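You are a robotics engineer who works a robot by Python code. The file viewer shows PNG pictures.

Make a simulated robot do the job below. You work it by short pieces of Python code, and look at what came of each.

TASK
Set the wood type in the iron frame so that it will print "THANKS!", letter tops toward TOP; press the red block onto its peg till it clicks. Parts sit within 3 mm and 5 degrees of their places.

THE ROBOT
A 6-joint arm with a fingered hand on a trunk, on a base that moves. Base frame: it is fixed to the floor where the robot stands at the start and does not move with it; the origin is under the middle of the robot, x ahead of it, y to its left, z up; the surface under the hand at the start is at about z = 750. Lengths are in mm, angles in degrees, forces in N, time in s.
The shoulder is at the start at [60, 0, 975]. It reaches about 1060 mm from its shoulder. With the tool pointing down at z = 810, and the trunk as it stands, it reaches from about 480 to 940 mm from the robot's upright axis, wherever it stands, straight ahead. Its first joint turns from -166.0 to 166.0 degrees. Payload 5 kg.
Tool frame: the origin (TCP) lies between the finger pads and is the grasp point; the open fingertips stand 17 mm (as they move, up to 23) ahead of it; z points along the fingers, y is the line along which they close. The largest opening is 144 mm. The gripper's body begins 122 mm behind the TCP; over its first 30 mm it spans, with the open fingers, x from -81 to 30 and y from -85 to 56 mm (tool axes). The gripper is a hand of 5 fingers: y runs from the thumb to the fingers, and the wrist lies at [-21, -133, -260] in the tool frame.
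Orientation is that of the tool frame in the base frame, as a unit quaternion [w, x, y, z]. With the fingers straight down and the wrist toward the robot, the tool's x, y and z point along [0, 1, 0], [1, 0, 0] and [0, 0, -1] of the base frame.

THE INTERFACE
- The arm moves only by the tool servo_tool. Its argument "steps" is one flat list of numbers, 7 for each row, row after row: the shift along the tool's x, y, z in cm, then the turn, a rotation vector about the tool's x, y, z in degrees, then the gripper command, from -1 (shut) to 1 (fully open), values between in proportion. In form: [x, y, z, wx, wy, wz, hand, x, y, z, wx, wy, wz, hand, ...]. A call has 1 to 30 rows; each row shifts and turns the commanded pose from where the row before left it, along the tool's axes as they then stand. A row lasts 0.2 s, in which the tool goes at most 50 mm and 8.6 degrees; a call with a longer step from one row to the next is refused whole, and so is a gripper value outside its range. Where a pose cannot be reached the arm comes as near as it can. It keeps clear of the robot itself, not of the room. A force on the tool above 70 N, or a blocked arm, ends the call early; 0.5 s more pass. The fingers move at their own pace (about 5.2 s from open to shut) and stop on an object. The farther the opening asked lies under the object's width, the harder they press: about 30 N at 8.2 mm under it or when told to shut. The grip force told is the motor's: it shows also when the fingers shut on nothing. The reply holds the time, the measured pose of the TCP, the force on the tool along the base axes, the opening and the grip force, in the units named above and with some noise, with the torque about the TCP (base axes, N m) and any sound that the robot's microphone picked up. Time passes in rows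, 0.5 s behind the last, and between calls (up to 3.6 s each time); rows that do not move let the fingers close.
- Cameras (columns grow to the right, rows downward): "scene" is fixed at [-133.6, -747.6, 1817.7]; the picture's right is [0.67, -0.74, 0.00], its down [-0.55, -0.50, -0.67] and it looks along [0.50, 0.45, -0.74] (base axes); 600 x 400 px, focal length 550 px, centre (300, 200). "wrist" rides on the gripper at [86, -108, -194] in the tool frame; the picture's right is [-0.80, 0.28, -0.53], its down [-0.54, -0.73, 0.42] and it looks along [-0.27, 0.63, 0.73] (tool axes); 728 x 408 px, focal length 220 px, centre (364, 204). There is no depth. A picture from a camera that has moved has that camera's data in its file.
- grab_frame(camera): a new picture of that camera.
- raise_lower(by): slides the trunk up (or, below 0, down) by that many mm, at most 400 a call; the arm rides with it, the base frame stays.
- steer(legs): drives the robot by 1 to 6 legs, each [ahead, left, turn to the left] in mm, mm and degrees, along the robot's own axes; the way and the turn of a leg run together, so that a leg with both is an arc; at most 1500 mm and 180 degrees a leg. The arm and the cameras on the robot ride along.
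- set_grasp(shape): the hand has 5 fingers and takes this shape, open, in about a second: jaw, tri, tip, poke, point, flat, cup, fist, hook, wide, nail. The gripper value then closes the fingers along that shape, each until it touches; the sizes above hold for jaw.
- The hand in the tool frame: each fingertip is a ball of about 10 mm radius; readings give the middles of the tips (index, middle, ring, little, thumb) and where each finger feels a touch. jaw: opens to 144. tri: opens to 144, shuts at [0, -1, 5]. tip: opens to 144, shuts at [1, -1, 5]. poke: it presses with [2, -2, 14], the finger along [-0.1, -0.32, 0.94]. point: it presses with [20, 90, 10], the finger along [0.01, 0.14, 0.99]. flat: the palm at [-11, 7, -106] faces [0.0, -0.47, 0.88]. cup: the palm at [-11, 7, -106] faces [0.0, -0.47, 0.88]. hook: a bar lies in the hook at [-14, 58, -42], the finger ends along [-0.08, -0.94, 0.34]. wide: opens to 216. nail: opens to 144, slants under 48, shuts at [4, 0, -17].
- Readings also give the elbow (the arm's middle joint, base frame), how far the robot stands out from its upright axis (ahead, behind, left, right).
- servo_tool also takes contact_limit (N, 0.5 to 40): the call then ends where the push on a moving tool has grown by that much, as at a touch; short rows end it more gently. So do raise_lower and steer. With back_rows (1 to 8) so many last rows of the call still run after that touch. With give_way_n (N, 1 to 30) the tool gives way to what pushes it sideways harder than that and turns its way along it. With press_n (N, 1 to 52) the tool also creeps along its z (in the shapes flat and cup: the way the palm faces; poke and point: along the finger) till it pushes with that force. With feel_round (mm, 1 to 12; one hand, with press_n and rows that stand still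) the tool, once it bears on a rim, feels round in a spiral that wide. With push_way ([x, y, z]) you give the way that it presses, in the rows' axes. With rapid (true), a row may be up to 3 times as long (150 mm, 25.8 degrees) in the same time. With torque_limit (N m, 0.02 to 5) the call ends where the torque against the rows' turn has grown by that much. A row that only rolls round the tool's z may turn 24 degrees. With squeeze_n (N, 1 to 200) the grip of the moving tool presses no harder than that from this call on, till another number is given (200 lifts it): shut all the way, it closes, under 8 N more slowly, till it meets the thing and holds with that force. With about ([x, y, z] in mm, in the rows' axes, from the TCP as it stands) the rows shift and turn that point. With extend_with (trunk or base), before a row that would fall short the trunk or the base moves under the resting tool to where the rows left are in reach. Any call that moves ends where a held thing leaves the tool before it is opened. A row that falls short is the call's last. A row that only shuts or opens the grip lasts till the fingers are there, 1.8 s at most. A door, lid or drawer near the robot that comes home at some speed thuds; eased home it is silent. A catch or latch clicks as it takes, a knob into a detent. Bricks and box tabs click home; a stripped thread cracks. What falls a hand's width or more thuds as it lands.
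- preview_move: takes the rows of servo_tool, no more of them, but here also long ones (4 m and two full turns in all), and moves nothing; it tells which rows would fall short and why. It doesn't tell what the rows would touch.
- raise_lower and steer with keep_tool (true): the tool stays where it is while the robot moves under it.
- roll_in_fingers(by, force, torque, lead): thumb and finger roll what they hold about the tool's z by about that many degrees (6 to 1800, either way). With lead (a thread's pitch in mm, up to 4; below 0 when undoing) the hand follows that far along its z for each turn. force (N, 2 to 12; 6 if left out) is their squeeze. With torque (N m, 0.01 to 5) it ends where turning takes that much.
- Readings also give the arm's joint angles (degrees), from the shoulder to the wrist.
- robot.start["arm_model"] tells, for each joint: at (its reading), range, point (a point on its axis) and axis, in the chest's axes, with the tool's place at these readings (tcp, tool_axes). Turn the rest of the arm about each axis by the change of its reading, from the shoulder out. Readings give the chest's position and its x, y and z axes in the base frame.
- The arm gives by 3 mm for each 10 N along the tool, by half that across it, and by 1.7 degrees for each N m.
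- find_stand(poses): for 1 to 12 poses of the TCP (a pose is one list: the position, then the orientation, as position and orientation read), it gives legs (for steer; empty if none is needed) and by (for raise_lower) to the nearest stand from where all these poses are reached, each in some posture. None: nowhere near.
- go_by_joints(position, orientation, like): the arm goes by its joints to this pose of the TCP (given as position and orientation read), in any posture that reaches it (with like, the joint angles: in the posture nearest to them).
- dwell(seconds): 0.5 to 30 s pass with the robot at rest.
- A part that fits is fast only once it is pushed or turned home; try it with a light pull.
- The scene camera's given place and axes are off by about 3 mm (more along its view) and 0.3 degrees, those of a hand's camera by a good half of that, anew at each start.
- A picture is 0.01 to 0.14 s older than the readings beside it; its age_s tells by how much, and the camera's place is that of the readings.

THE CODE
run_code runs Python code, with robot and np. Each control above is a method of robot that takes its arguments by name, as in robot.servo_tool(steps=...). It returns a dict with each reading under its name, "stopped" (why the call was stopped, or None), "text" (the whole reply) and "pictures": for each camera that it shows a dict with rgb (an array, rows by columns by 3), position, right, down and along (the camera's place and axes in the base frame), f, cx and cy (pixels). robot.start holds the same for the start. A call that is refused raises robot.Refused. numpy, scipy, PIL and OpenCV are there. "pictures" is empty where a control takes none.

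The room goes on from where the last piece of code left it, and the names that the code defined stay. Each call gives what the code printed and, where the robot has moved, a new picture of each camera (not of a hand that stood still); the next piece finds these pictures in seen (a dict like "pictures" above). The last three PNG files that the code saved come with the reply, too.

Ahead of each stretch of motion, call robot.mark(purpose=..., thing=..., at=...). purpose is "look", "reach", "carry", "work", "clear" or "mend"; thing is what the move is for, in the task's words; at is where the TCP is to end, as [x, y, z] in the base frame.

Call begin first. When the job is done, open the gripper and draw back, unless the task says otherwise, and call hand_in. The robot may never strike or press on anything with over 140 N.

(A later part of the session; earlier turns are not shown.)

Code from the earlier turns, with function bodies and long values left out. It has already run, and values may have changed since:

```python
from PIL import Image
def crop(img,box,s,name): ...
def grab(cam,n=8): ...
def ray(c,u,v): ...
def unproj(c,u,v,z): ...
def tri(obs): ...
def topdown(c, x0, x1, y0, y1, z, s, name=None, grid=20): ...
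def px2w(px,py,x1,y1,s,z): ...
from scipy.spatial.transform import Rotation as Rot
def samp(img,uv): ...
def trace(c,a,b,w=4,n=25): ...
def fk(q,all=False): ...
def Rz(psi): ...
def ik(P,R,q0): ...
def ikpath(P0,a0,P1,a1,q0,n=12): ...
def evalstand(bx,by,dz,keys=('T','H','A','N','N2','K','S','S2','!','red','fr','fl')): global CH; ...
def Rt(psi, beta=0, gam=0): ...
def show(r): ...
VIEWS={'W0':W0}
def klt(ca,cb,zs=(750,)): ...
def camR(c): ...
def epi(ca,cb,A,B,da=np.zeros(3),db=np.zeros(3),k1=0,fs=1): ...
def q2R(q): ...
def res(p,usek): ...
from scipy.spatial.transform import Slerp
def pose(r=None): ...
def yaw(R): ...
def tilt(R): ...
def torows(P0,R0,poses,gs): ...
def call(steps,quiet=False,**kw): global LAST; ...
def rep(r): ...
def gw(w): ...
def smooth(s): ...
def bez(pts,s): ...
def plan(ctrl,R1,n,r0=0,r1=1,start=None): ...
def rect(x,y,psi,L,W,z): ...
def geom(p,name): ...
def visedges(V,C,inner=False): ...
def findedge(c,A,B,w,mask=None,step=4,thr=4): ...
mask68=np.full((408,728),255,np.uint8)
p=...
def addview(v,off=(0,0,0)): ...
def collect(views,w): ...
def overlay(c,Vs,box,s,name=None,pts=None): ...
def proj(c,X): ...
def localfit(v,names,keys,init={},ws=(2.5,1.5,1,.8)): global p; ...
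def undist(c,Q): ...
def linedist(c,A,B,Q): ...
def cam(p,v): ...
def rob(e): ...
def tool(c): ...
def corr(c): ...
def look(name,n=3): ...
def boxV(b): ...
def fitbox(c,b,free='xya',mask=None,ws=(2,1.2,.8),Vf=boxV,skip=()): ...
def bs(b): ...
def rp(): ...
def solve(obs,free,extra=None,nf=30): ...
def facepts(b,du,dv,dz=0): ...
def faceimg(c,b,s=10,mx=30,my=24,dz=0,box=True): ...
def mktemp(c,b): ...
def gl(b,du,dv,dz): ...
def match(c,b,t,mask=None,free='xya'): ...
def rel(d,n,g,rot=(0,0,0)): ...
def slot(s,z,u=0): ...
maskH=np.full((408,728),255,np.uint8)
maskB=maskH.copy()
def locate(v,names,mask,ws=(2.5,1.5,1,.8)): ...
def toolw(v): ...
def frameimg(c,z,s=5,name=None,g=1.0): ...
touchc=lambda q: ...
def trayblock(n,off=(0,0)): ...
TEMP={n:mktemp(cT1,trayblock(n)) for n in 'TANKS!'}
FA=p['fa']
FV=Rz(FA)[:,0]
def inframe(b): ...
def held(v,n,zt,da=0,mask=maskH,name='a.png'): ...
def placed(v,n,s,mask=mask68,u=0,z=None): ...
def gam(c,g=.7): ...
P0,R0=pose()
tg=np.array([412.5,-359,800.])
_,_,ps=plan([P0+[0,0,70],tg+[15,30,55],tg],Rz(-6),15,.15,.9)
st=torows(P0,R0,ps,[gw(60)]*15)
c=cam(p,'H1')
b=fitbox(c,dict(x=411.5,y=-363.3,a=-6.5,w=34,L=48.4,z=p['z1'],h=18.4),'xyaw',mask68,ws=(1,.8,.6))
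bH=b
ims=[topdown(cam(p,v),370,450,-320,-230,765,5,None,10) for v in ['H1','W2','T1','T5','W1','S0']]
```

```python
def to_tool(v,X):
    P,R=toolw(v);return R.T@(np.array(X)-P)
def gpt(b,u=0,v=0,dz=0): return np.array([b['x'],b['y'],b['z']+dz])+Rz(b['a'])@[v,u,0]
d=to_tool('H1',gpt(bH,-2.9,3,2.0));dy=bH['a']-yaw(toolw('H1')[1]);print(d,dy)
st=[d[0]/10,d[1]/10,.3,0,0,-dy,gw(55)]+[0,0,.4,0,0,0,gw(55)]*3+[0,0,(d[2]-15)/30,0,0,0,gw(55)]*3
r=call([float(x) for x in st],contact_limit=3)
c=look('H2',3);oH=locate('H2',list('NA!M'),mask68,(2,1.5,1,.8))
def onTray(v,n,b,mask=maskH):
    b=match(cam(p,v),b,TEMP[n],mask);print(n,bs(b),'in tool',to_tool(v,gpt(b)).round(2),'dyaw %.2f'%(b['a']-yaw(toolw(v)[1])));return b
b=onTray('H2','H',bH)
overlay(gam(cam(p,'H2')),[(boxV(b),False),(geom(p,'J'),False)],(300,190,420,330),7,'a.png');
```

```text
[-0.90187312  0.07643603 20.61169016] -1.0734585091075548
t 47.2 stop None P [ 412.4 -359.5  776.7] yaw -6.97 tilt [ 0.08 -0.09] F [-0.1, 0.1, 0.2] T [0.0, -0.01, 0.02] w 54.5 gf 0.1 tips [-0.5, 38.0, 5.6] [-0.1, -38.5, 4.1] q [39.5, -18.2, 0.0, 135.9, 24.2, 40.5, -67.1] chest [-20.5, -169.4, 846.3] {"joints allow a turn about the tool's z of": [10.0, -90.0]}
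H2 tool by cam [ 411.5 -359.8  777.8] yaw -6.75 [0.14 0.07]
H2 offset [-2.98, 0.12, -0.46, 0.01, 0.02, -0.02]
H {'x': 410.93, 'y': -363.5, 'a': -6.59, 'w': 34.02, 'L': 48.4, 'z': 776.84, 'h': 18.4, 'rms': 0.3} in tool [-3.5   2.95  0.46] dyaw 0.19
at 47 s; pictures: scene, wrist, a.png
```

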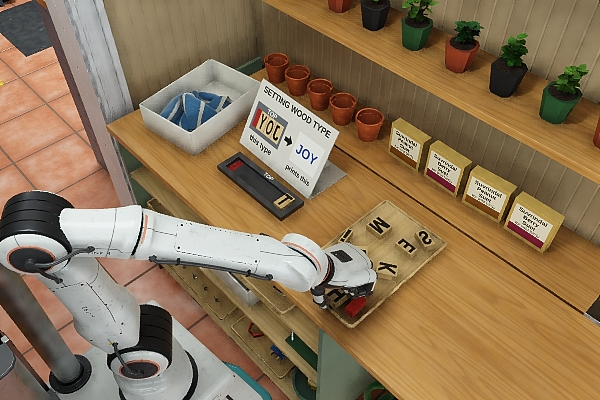

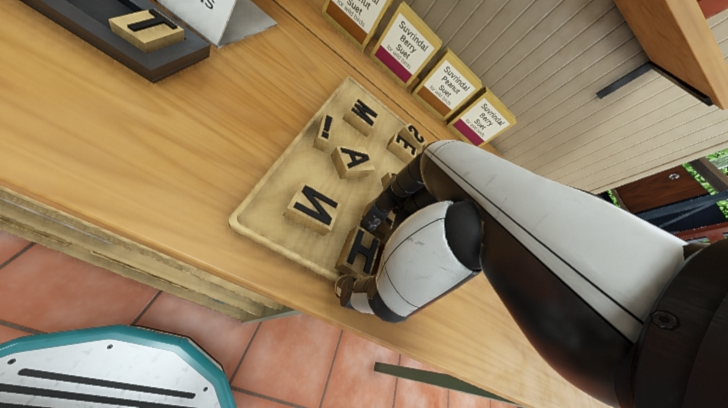

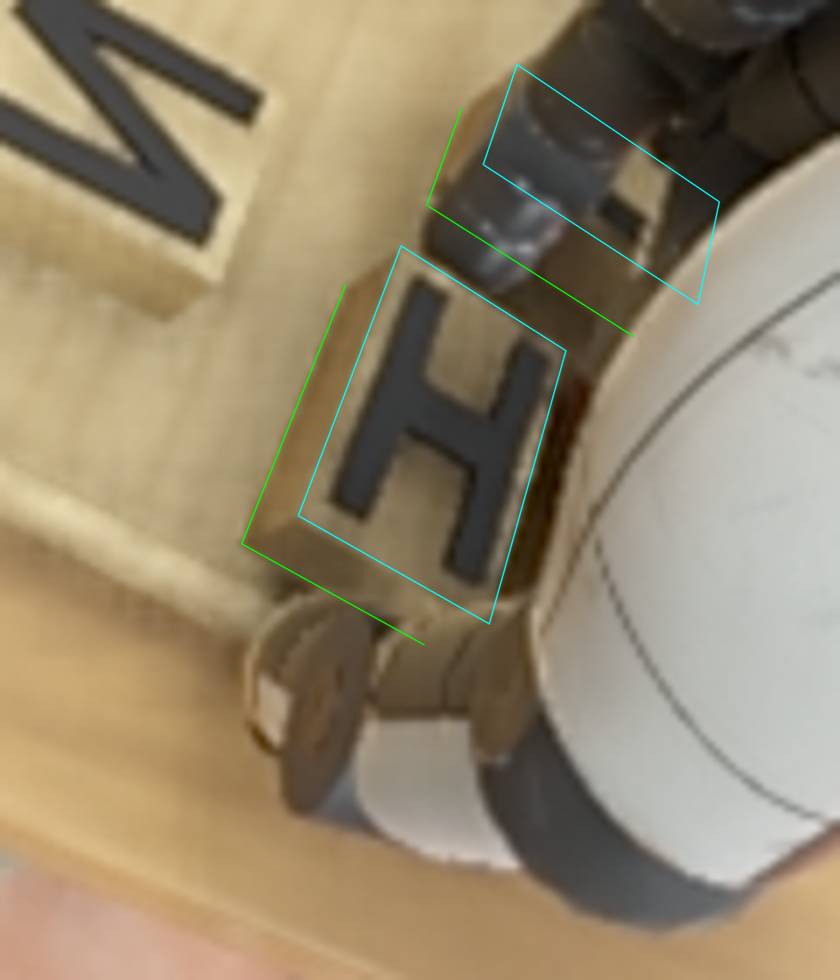

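```python
def pinch(g=12):
    r=call([0,0,0,0,0,0,-1]*2,squeeze_n=g);t=r.get('touch');return bool(t and t[0] and t[4] and r['width']>15)
def carry(n,tg,psi,mid=None,rows=16,up=75,r0=.12,r1=.9,down=70,over=6):
    P0,R0=pose();ctrl=[P0+[0,0,up]]+([mid] if mid is not None else [])+[tg+[0,0,down]+FV*over,tg+[0,0,down*.35]+FV*over*.3,tg]
    _,_,ps=plan(ctrl,Rz(psi),rows,r0,r1);st=torows(P0,R0,ps,[-1]*rows)
    print('first',np.array([a-P0 for a,b_ in ps[:4]]).round(0).tolist(),'last',np.array([a-tg for a,b_ in ps[-6:]]).round(0).tolist());t=robot.preview_move(steps=st)['text'];print(t[:22])
    A=np.array(st).reshape(-1,7);assert np.linalg.norm(A[:,:3],axis=1).max()<5 and np.linalg.norm(A[:,3:6],axis=1).max()<8.6 and t.startswith('every row'),(t,np.abs(A).max(0))
    return call(st)
if pinch():
    c=look('H3',2);locate('H3',list('NA!M'),mask68,(2,1.5,1,.8));b=onTray('H3','H',b);dH=to_tool('H3',gpt(b))
    robot.mark(purpose='carry',thing='wood type H',at=[float(x) for x in slot(-68.3-dH[0],784,.7-dH[1])])
    r=carry('H',slot(-64.3-dH[0],792,.4-dH[1]),FA,rows=17,up=90)
    c=look('H4',3);locate('H4',['fo','fi'],maskB);b=held('H4','H',.5);placed('H4','T',-100.2,maskB)
```

```text
t 48.7 stop None P [ 412.4 -359.6  776.9] yaw -6.97 tilt [ 0.08 -0.09] F [0.9, -1.4, 0.5] T [0.02, -0.01, 0.0] w 43.4 gf 12.1 tips [-0.1, 30.1, 6.0] [-0.9, -33.9, 4.4] q [39.5, -18.2, 0.0, 135.9, 24.2, 40.5, -67.1] chest [-20.5, -169.4, 846.2] {'mean force': [-0.22, 0.09, 0.17], 'touch': [[0.0, 24.1, 5.3], None, None, None, [0.6, -24.2, 4.5]], "joints allow a turn about the tool's z of": [10.0, -90.0]}
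H3 tool by cam [ 411.6 -360.   778. ] yaw -6.75 [0.16 0.02]
H3 offset [-2.77, 0.6, -0.45, 0.02, 0.04, -0.04]
H {'x': 409.31, 'y': -363.73, 'a': -7.11, 'w': 34.02, 'L': 48.4, 'z': 776.84, 'h': 18.4, 'rms': 0.3} in tool [-4.2   1.21  0.56] dyaw -0.31
first [[0.0, 0.0, 4.0], [1.0, 3.0, 13.0], [5.0, 12.0, 26.0], [13.0, 31.0, 40.0]] last [[-4.0, -8.0, 24.0], [-1.0, -2.0, 16.0], [-0.0, -0.0, 9.0], [-0.0, 0.0, 4.0], [0.0, 0.0, 1.0], [0.0, 0.0, 0.0]]
every row is in reach

Traceback (most recent call last):
  File "code36", line 13, in <module>
    r=carry('H',slot(-64.3-dH[0],792,.4-dH[1]),FA,rows=17,up=90)
  File "code36", line 8, in carry
    A=np.array(st).reshape(-1,7);assert np.linalg.norm(A[:,:3],axis=1).max()<5 and np.linalg.norm(A[:,3:6],axis=1).max()<8.6 and t.startswith('every row'),(t,np.abs(A).max(0))
                                        ^^^^^^^^^^^^^^^^^^^^^^^^^^^^^^^^^^^^^^^^^^^^^^^^^^^^^^^^^^^^^^^^^^^^^^^^^^^^^^^^^^^^^^^^^^^^^^^^^^^^^^^^^^^^^^^^^^
AssertionError: ('every row is in reach\nfingertips at the last pose, as now bent (base frame): [[573.0, -47.0, 788.0], [535.0, -56.0, 871.0], [529.0, -78.0, 881.0], [528.0, -94.0, 889.0], [509.0, -41.0, 789.0]]', array([4.8980178 , 1.38920062, 1.39351714, 0.00793609, 0.00730071, 0.20660129, 1.        ]))
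at 49 s; pictures: scene, wrist
```

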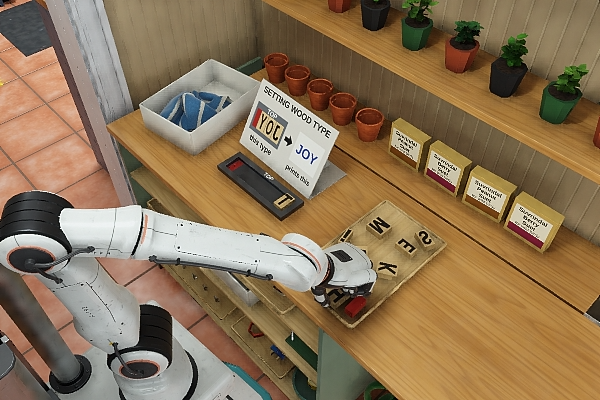

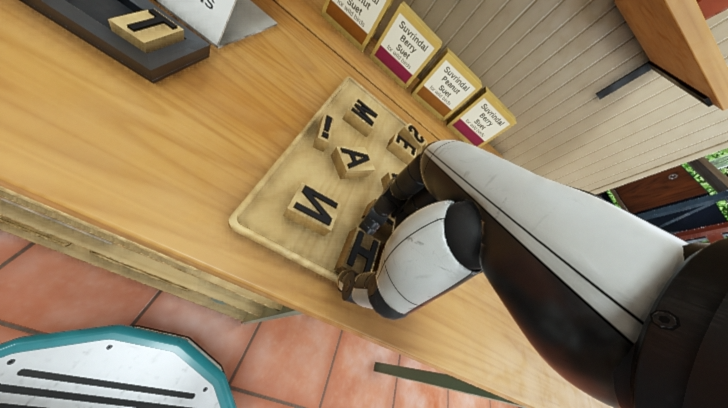

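```python
def plan2(ctrl,R1,n,r0=0,r1=1,start=None):
    P0,R0=start or pose();sl=Slerp([0,1],Rot.from_matrix([R0,R1]));ss=np.linspace(0,1,400);C=np.array([bez([P0]+list(ctrl),s) for s in ss])
    al=np.r_[0,np.cumsum(np.linalg.norm(np.diff(C,axis=0),axis=1))];al=.6*al/al[-1]+.4*ss;out=[]
    for i in range(1,n+1):
        t=i/n;u=np.clip((t-r0)/(r1-r0),0,1);out.append((bez([P0]+list(ctrl),np.interp(smooth(t),al,ss)),sl(.5*smooth(u)+.5*u).as_matrix()))
    return P0,R0,out
def fly(tg,psi,g,rows=16,up=50,down=70,over=np.zeros(3),mid=None,r0=.12,r1=.88,dry=False):
    P0,R0=pose();tg=np.array(tg,float);ctrl=[P0+[0,0,up*.6],P0+[0,0,up*1.5]]+([np.array(mid)] if mid is not None else [])+[tg+[0,0,down]+over,tg+[0,0,down*.35]+over*.3,tg]
    _,_,ps=plan2(ctrl,Rz(psi),rows,r0,r1);st=torows(P0,R0,ps,g if isinstance(g,list) else [g]*rows)
    print('first',np.array([a-P0 for a,b_ in ps[:4]]).round(0).tolist(),'last',np.array([a-tg for a,b_ in ps[-5:]]).round(0).tolist());t=robot.preview_move(steps=st)['text']
    A=np.array(st).reshape(-1,7);assert np.linalg.norm(A[:,:3],axis=1).max()<5 and np.linalg.norm(A[:,3:6],axis=1).max()<8.6 and t.startswith('every row'),(t,np.abs(A).max(0))
    return st if dry else call(st)
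r=fly(slot(-64.3-dH[0],792,.4-dH[1]),FA,-1,rows=17,over=FV*8)
c=look('H4',3);locate('H4',['fo','fi'],maskB);b=held('H4','H',.5)
```

```text
first [[0.0, 0.0, 2.0], [0.0, 1.0, 9.0], [2.0, 5.0, 20.0], [7.0, 18.0, 32.0]] last [[-8.0, -17.0, 28.0], [-2.0, -4.0, 18.0], [-0.0, 0.0, 8.0], [0.0, 0.0, 2.0], [0.0, 0.0, 0.0]]
t 52.5 stop None P [542.5 -43.5 793.1] yaw -4.78 tilt [-0.23  0.25] F [0.3, 0.7, -0.5] T [0.02, 0.01, 0.03] w 43.3 gf 11.8 tips [-0.1, 30.1, 6.0] [-0.9, -33.9, 4.4] q [-17.0, -6.2, 0.0, 122.5, -34.3, 36.2, 30.3] chest [-20.2, -168.8, 846.2] {'touch': [[0.0, 24.5, 6.2], None, None, None, [0.4, -24.1, 3.6]], "joints allow a turn about the tool's z of": [210.0, -10.0]}
H4 tool by cam [543.5 -43.3 794.2] yaw -4.64 [-0.12  0.33]
H4 offset [-1.31, -0.95, 0.48, -0.13, 0.03, 0.07]
glyph {'u': np.float64(1.53), 's': np.float64(-64.72), 'da': np.float64(0.52), 'bot': np.float64(6.91)} rms 0.49 in tool [-3.68  1.37  0.49] tool [542.19 -44.51 794.78]
edges {'u': np.float64(1.67), 's': np.float64(-65.47), 'da': np.float64(0.18), 'bot': np.float64(6.91)}
at 53 s; pictures: scene, wrist, a.png
```

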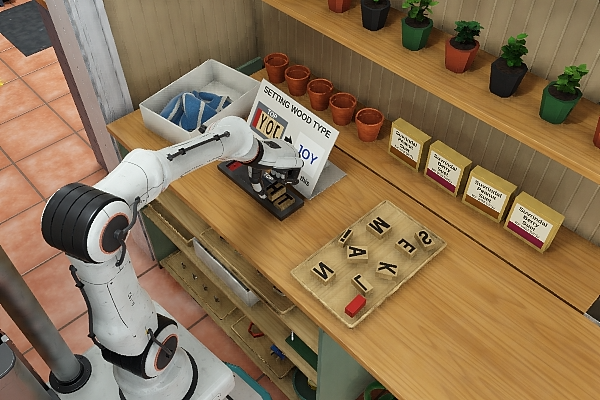

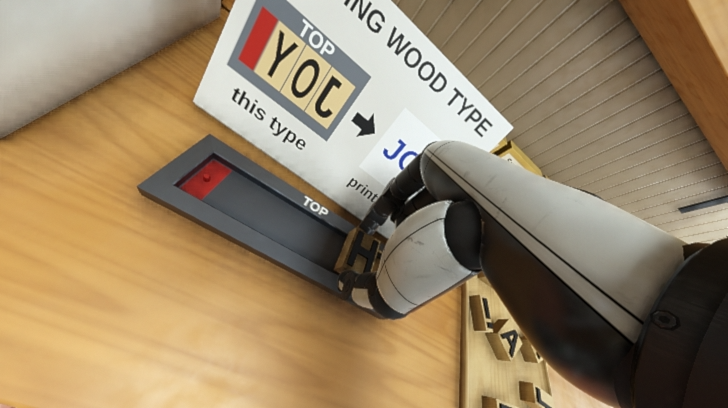

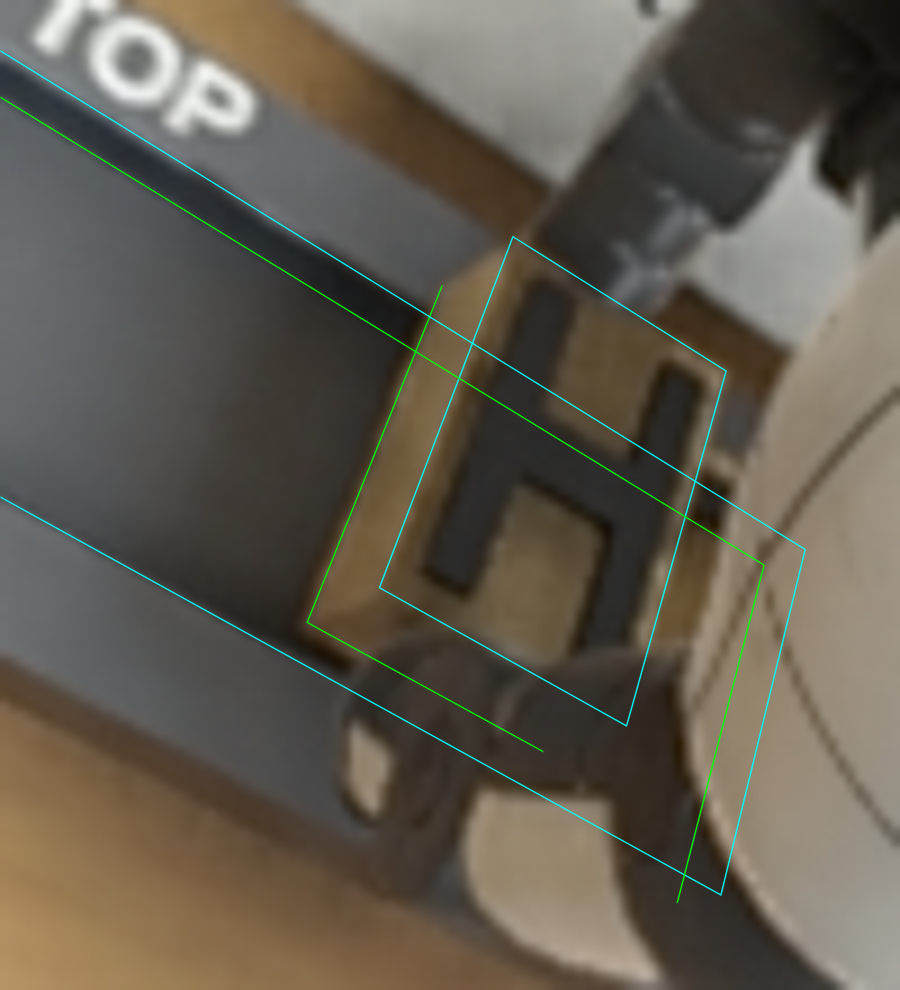

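```python
def lower(dx,dy,dz,drot=0,lim=3):
    st=[dx/10*.6,dy/10*.6,.15,0,0,-drot*.6,-1,dx/10*.4,dy/10*.4,.2,0,0,-drot*.4,-1];n=int(np.ceil((dz-3.5)/1.6));st+=[0,0,(dz-3.5)/10/n,0,0,0,-1]*n
    return call([float(x) for x in st],contact_limit=lim)
r=lower(-1,-.7,10.3,-.3)
c=look('H5',3);locate('H5',['fo','fi'],maskB);b=held('H5','H',.5)
```

```text
t 54.5 stop stopped in row 7: the force on the tool changed by as much as was asked; the commanded pose now lies on the row's line, as far along as the tool got P [540.1 -43.9 786.5] yaw -5.27 tilt [-0.15  0.17] F [0.4, -0.4, 1.0] T [0.0, 0.07, -0.03] w 42.9 gf 12.0 tips [-0.1, 30.1, 6.0] [-0.9, -33.9, 4.4] q [-17.3, -6.1, 0.0, 123.4, -35.5, 35.5, 32.4] chest [-20.2, -168.8, 846.2] {'touch': [[0.0, 24.1, 6.1], None, None, None, [-0.1, -24.8, 4.2]], "joints allow a turn about the tool's z of": [200.0, -10.0], 'stopped in row 7': "the force on the tool changed by as much as was asked; the commanded pose now lies on the row's line, as far along as the tool got"}
H5 tool by cam [540.5 -44.  786.8] yaw -5.11 [-0.22  0.16]
H5 offset [-1.14, -0.72, 0.76, -0.1, 0.0, 0.03]
glyph {'u': np.float64(-1.2), 's': np.float64(-65.38), 'da': np.float64(0.67), 'bot': np.float64(-0.1)} rms 0.52 in tool [-3.64  1.37  0.5 ] tool [539.44 -44.97 787.77]
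edges {'u': np.float64(-1.04), 's': np.float64(-65.91), 'da': np.float64(-0.1), 'bot': np.float64(-0.1)}
at 55 s; pictures: scene, wrist, a.png
```

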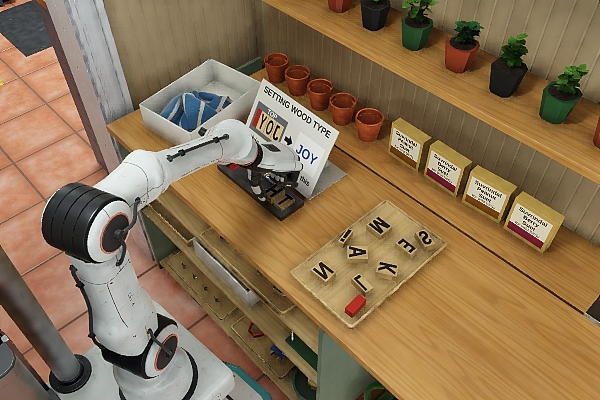

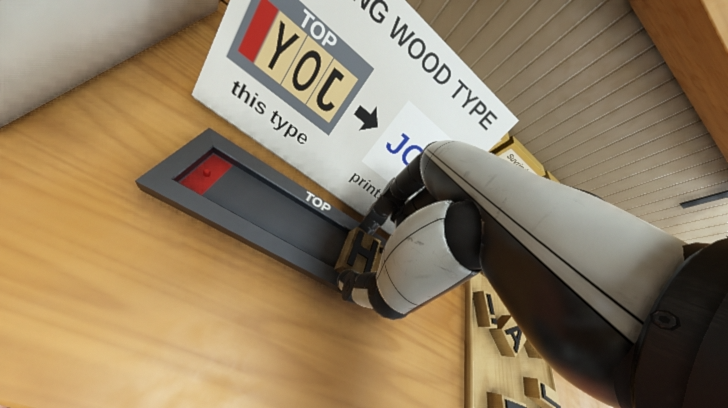

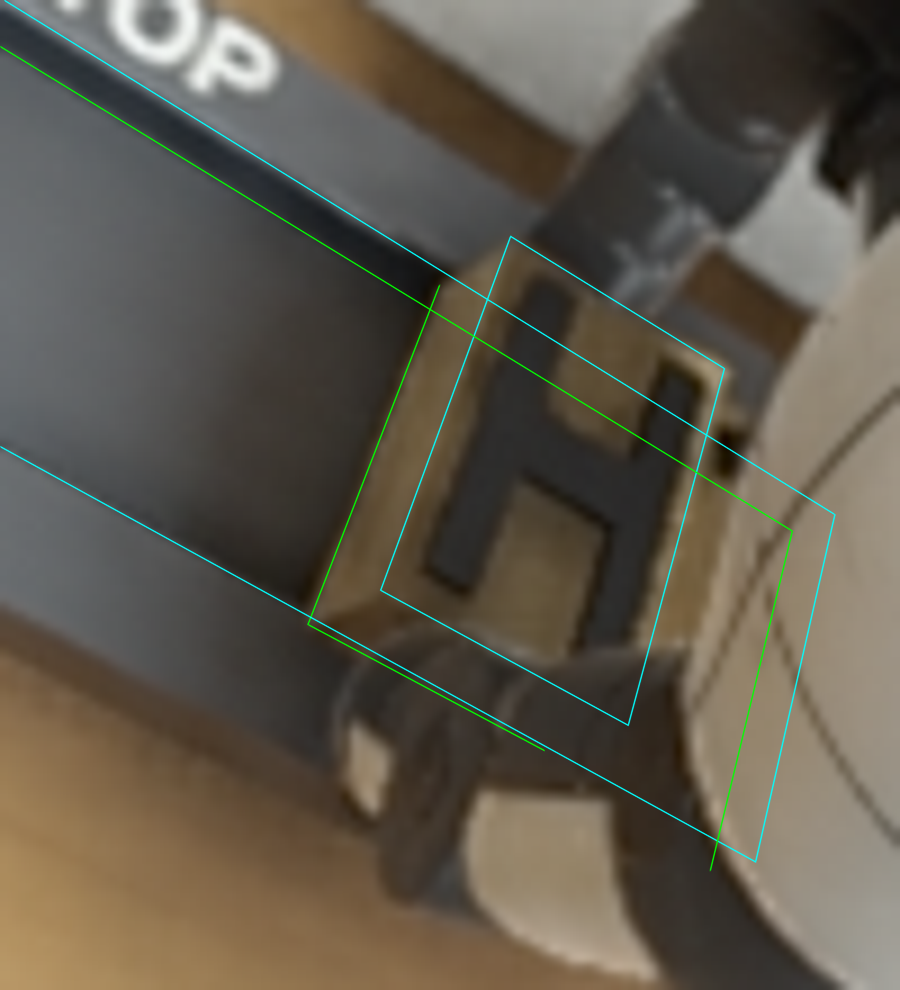

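```python
r=call([0,.1,0,0,0,0,-1, 0,.09,0,0,0,0,-1]+[0,0,.11,0,0,0,-1]*3,contact_limit=4)
c=look('H6',3);locate('H6',['fo','fi'],maskB);b=held('H6','H',.5)
```

```text
t 56.0 stop None P [543.  -46.1 783.3] yaw -5.11 tilt [-0.07  0.25] F [2.9, 0.4, -0.1] T [0.03, -0.08, 0.03] w 42.9 gf 12.4 tips [-0.1, 30.1, 6.0] [-0.9, -33.9, 4.4] q [-17.1, -5.6, 0.0, 123.4, -35.7, 34.7, 32.9] chest [-20.1, -168.8, 846.3] {'touch': [[1.2, 24.8, 6.7], None, None, None, [0.1, -24.1, 3.5]], "joints allow a turn about the tool's z of": [200.0, 0.0]}
H6 tool by cam [543.5 -44.3 784.1] yaw -5.05 [-0.04  0.23]
H6 offset [-1.21, -0.49, 0.55, -0.1, 0.02, 0.04]
glyph {'u': np.float64(2.27), 's': np.float64(-65.29), 'da': np.float64(0.46), 'bot': np.float64(-3.03)} rms 0.43 in tool [-3.66  2.01  0.49] tool [542.27 -45.09 784.84]
edges {'u': np.float64(2.25), 's': np.float64(-65.88), 'da': np.float64(0.2), 'bot': np.float64(-3.03)}
at 56 s; pictures: scene, wrist, a.png
```

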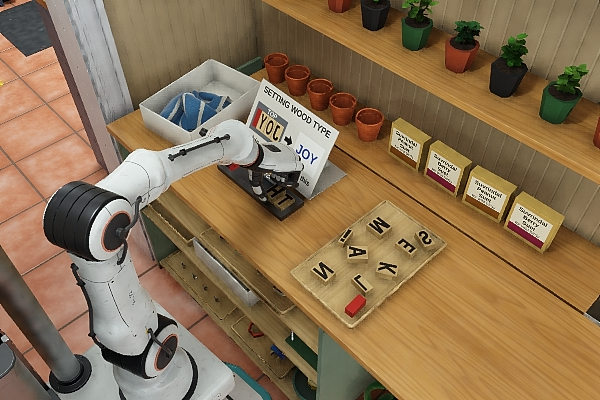

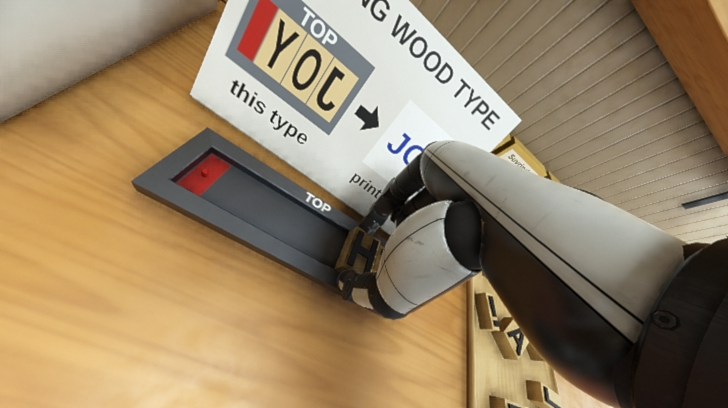

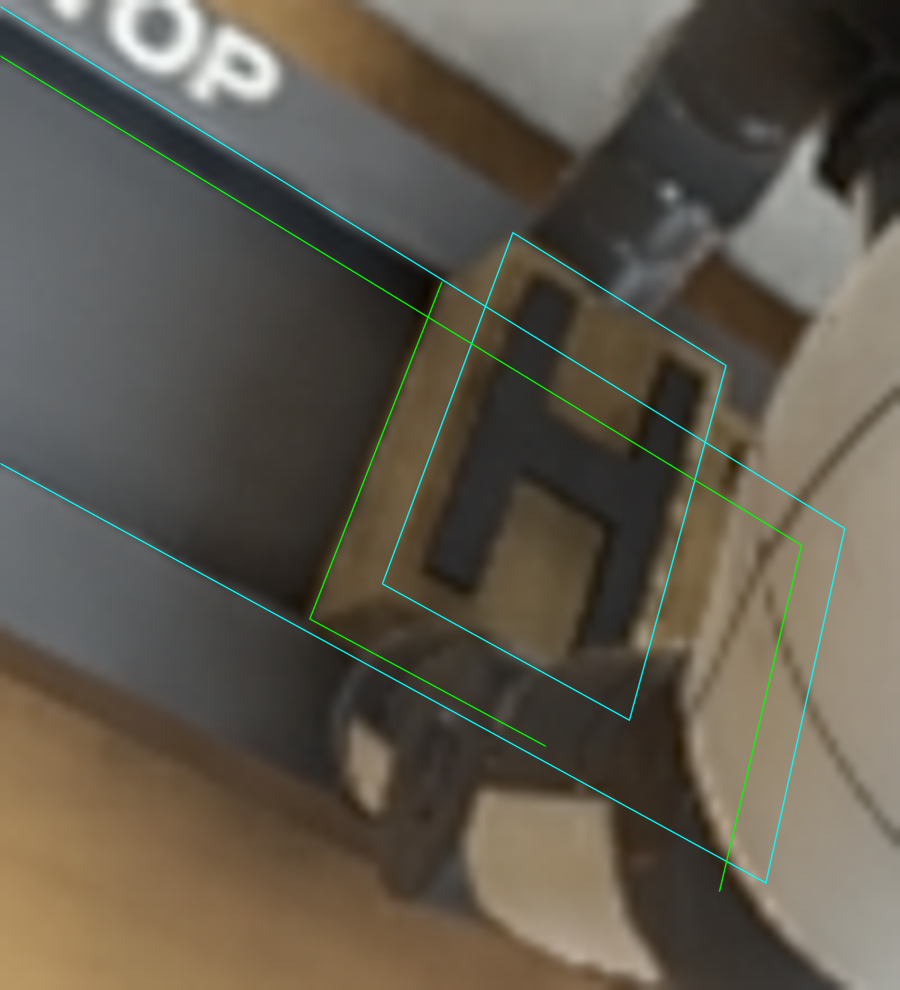

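```python
r=robot.dwell(seconds=0.6);LAST=r;rep(r)
c=look('H7',4);locate('H7',['fo','fi'],maskB);b=held('H7','H',.5)
ims=[np.array(Image.fromarray(gam(VIEWS[k],.55)['rgb']).crop((320,210,395,295)).resize((750,850),Image.BICUBIC)) for k in ['H5','H7']];Image.fromarray(np.hstack(ims)).save('b.png')
S=grab('scene',3);crop(gam(S)['rgb'],(240,165,315,230),12,'c.png')
```

```text
t 56.6 stop None P [543.1 -46.1 783.2] yaw -5.11 tilt [-0.07  0.25] F [1.7, -0.3, 2.1] T [0.06, -0.05, 0.02] w 42.9 gf 12.2 tips [-0.1, 30.1, 6.0] [-0.9, -33.9, 4.4] q [-17.1, -5.6, 0.0, 123.4, -35.7, 34.7, 33.0] chest [-20.1, -168.8, 846.3] {'mean force': [2.02, 0.67, 1.53], 'touch': [[1.1, 25.6, 6.9], None, None, None, [0.6, -23.4, 3.5]]}
H7 tool by cam [543.6 -44.3 784.1] yaw -5.06 [-0.01  0.25]
H7 offset [-1.39, -0.87, 0.57, -0.12, 0.02, 0.04]
glyph {'u': np.float64(2.26), 's': np.float64(-65.69), 'da': np.float64(0.25), 'bot': np.float64(-3.07)} rms 0.44 in tool [-3.7   2.07  0.49] tool [542.18 -45.45 784.8 ]
edges {'u': np.float64(2.2), 's': np.float64(-66.35), 'da': np.float64(-0.05), 'bot': np.float64(-3.07)}
at 57 s; pictures: scene, wrist, a.png, b.png, c.png
```

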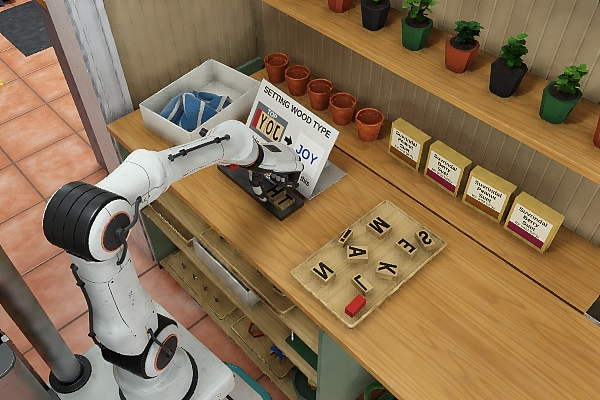

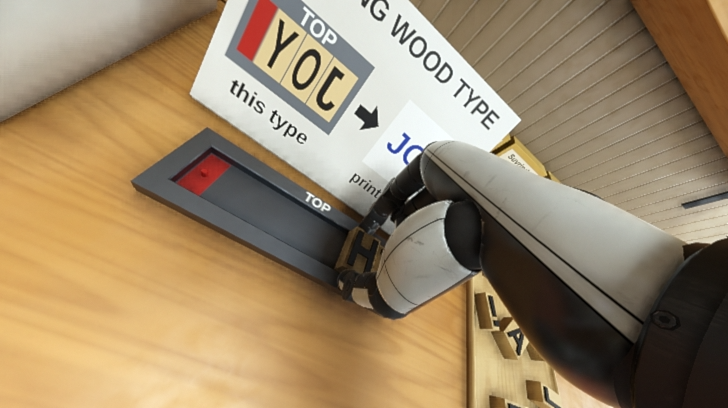

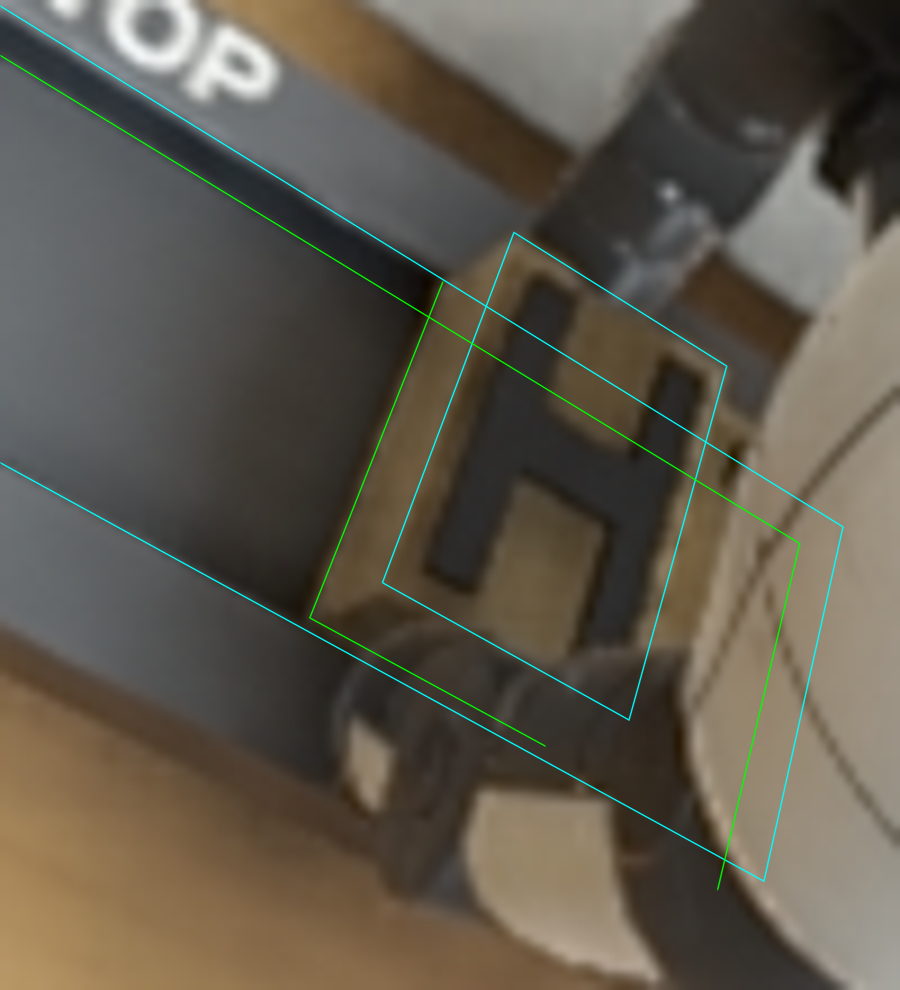

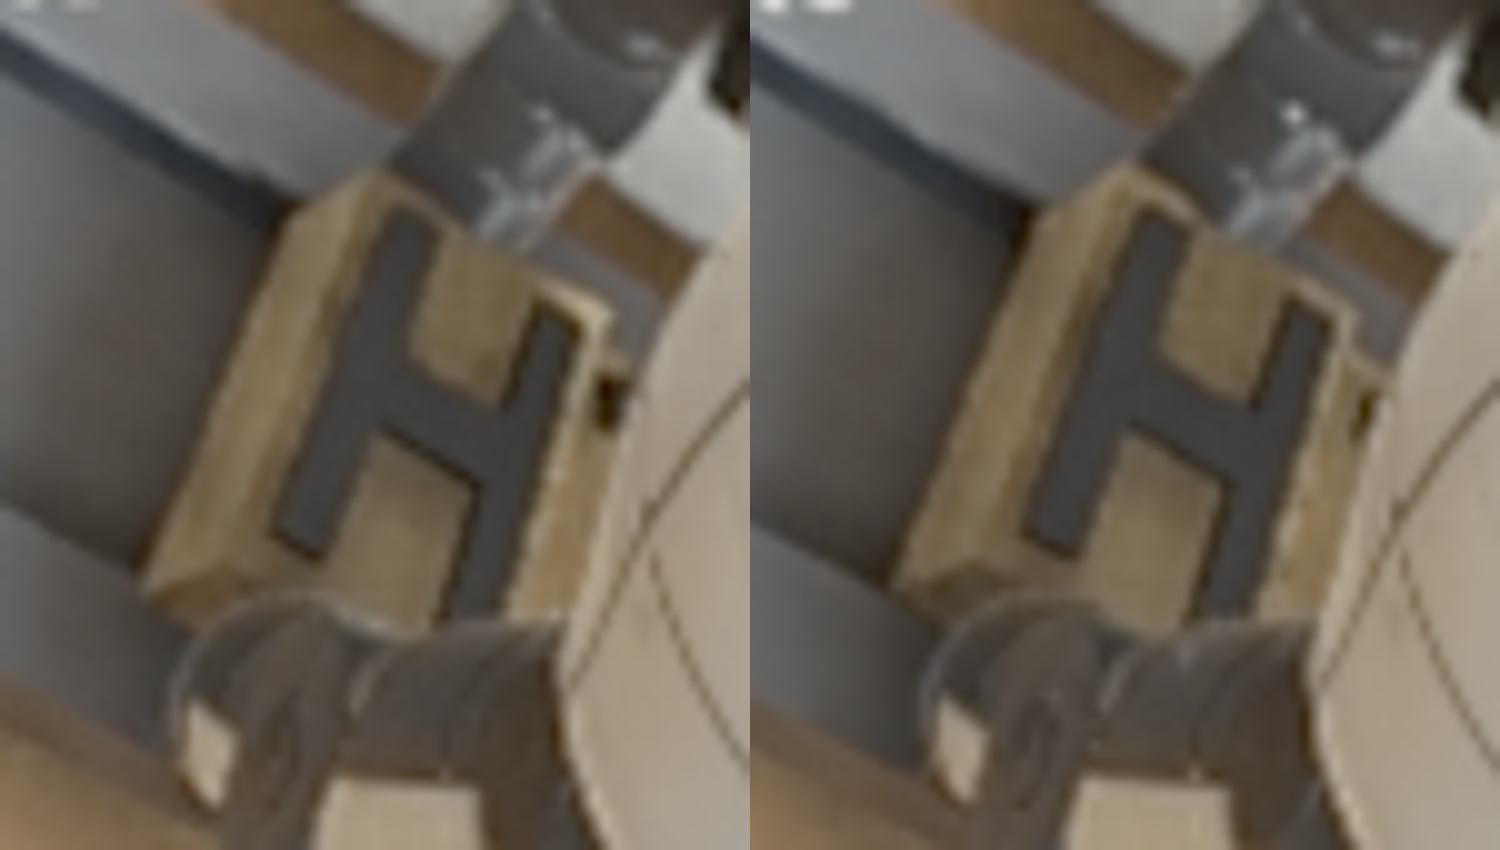

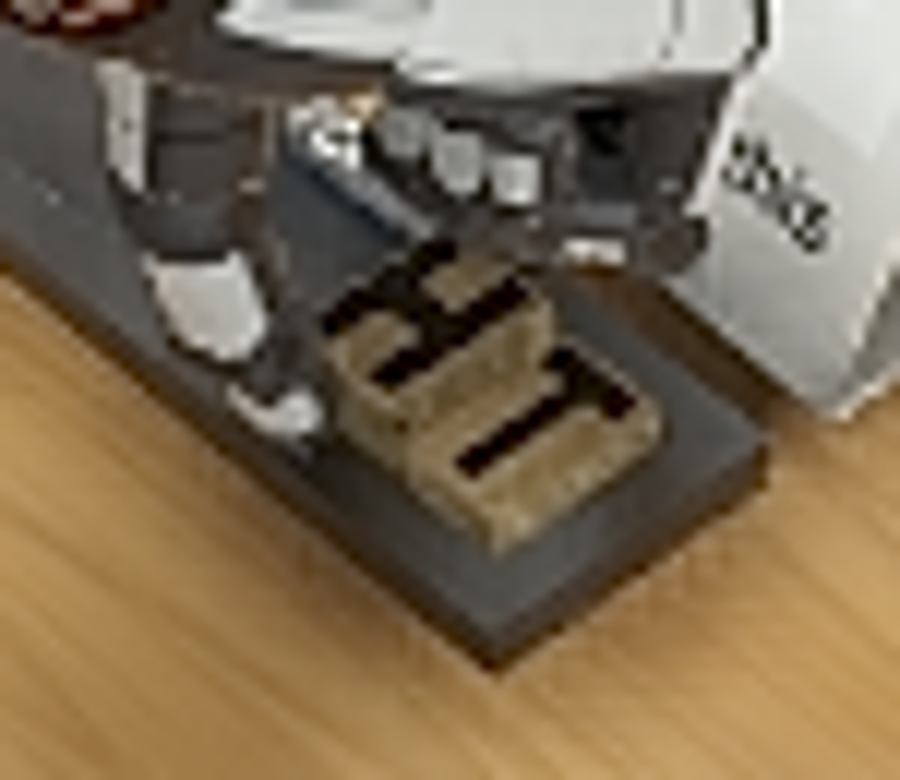

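```python
def slide(dx,dy=0,dz=0,lim=5,n=3):
    st=[dx/10/n,dy/10,dz/10,0,0,0,-1]+[dx/10/n,0,0,0,0,0,-1]*(n-1)+[0,0,0,0,0,0,-1]*2
    return call([float(x) for x in st],contact_limit=lim)
r=slide(-3.4,-.3,-.3)
c=look('H8',3);locate('H8',['fo','fi'],maskB);b=held('H8','H',.5)
```

```text
t 57.7 stop None P [542.9 -48.  783. ] yaw -5.11 tilt [0.09 0.24] F [2.7, 1.5, 1.6] T [0.03, -0.09, 0.05] w 42.8 gf 12.3 tips [-0.1, 30.1, 6.0] [-0.9, -33.9, 4.4] q [-16.7, -5.9, 0.0, 123.8, -35.4, 34.3, 32.6] chest [-20.1, -168.8, 846.3] {'mean force': [2.23, 1.16, 1.64], 'touch': [[0.7, 24.8, 6.5], None, None, None, [0.9, -23.8, 4.2]], "joints allow a turn about the tool's z of": [200.0, 0.0]}
H8 tool by cam [542.2 -45.9 783.8] yaw -4.99 [0.24 0.28]
H8 offset [-0.49, -1.64, 0.63, -0.15, -0.0, 0.02]
glyph {'u': np.float64(2.15), 's': np.float64(-68.3), 'da': np.float64(0.17), 'bot': np.float64(-3.21)} rms 0.45 in tool [-3.75  2.15  0.49] tool [541.76 -47.98 784.65]
edges {'u': np.float64(2.15), 's': np.float64(-68.97), 'da': np.float64(-0.4), 'bot': np.float64(-3.21)}
at 58 s; pictures: scene, wrist, a.png
```

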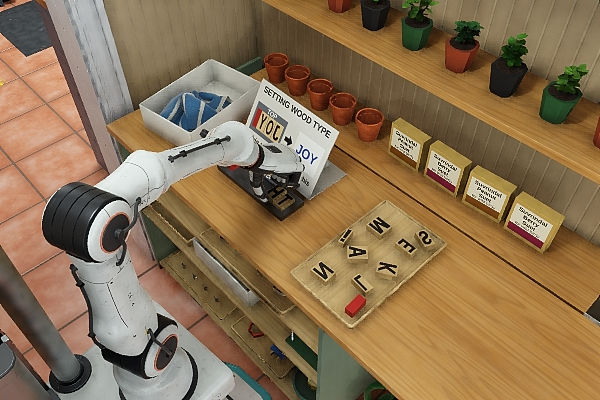

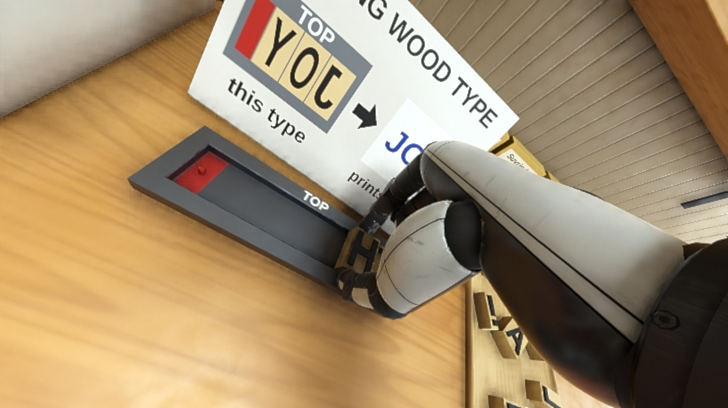

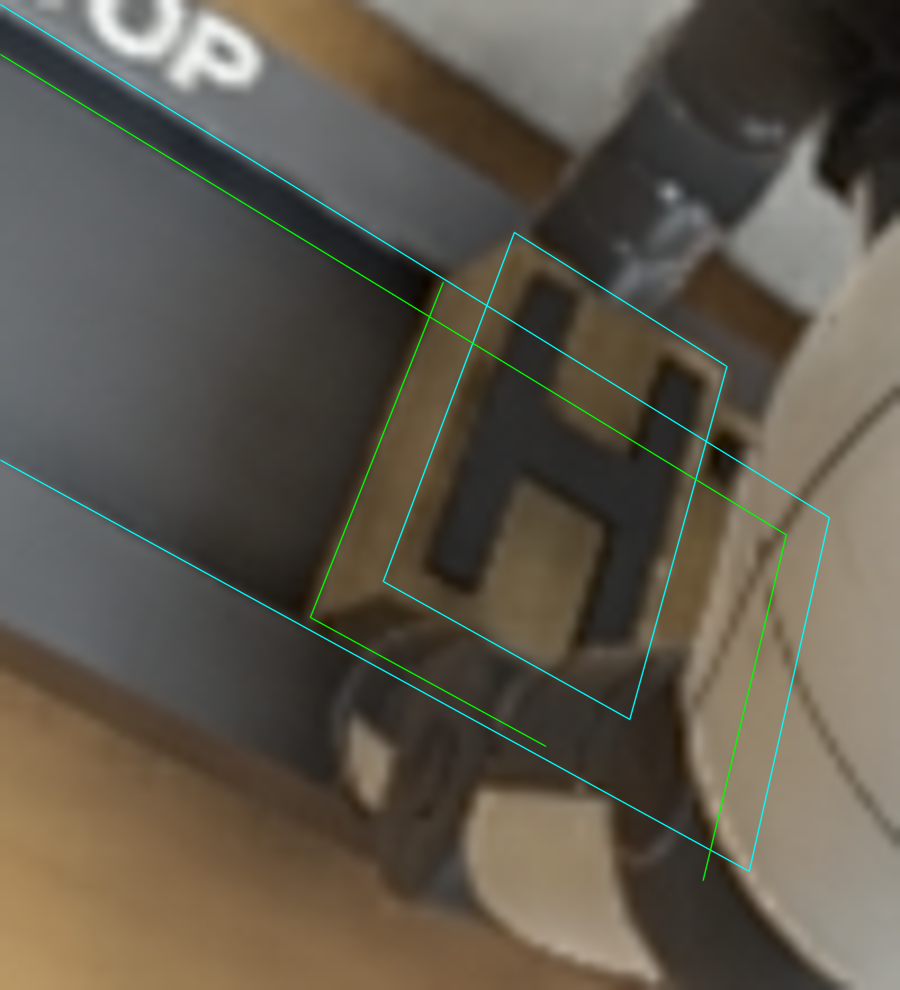

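```python
def release(n,v,s,w=60):
    robot.mark(purpose='clear',thing='wood type '+n,at=[float(x) for x in pose()[0]])
    r=call([0,0,0,0,0,0,gw(w)]);c=look(v,4);locate(v,['fo','fi'],maskB);b=placed(v,n,s)
    b2=fitbox(cam(p,v),b,'xya',mask68,ws=(1,.8),skip=[(5,6)]);print('edges',inframe(b2))
    a=overlay(gam(cam(p,v)),[(boxV(b),False),(geom(p,'fi'),True)],(320,210,395,295),10);Image.fromarray(np.hstack([a,np.array(Image.fromarray(gam(c,.6)['rgb']).crop((320,210,395,295)).resize((750,850),Image.BICUBIC))])).save('a.png');return b
b=release('H','H9',-68.5)
S=grab('scene',3);crop(gam(S)['rgb'],(240,165,315,230),12,'c.png')
```

```text
t 59.2 stop None P [542.  -47.6 782.4] yaw -5.27 tilt [-0.07  0.25] F [0.2, -0.2, 0.0] T [0.02, -0.03, 0.03] w 60.6 gf 0.2 tips [0.0, 41.1, 5.7] [-0.6, -40.9, 4.0] q [-16.7, -5.8, 0.0, 123.7, -35.3, 34.5, 32.5] chest [-20.2, -168.9, 846.2] {'mean force': [0.47, 0.28, 1.17], "joints allow a turn about the tool's z of": [200.0, 0.0]}
H9 tool by cam [542.1 -46.8 784.2] yaw -4.97 [-0.07  0.23]
H9 offset [-0.9, -1.43, -0.14, -0.14, 0.04, -0.01]
H {'u': 2.18, 's': -68.24, 'da': 0.25, 'bot': -9.69} rms 0.41
edges {'u': np.float64(1.48), 's': np.float64(-68.11), 'da': np.float64(0.26), 'bot': np.float64(-9.69)}
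at 59 s; pictures: scene, wrist, a.png, c.png
```

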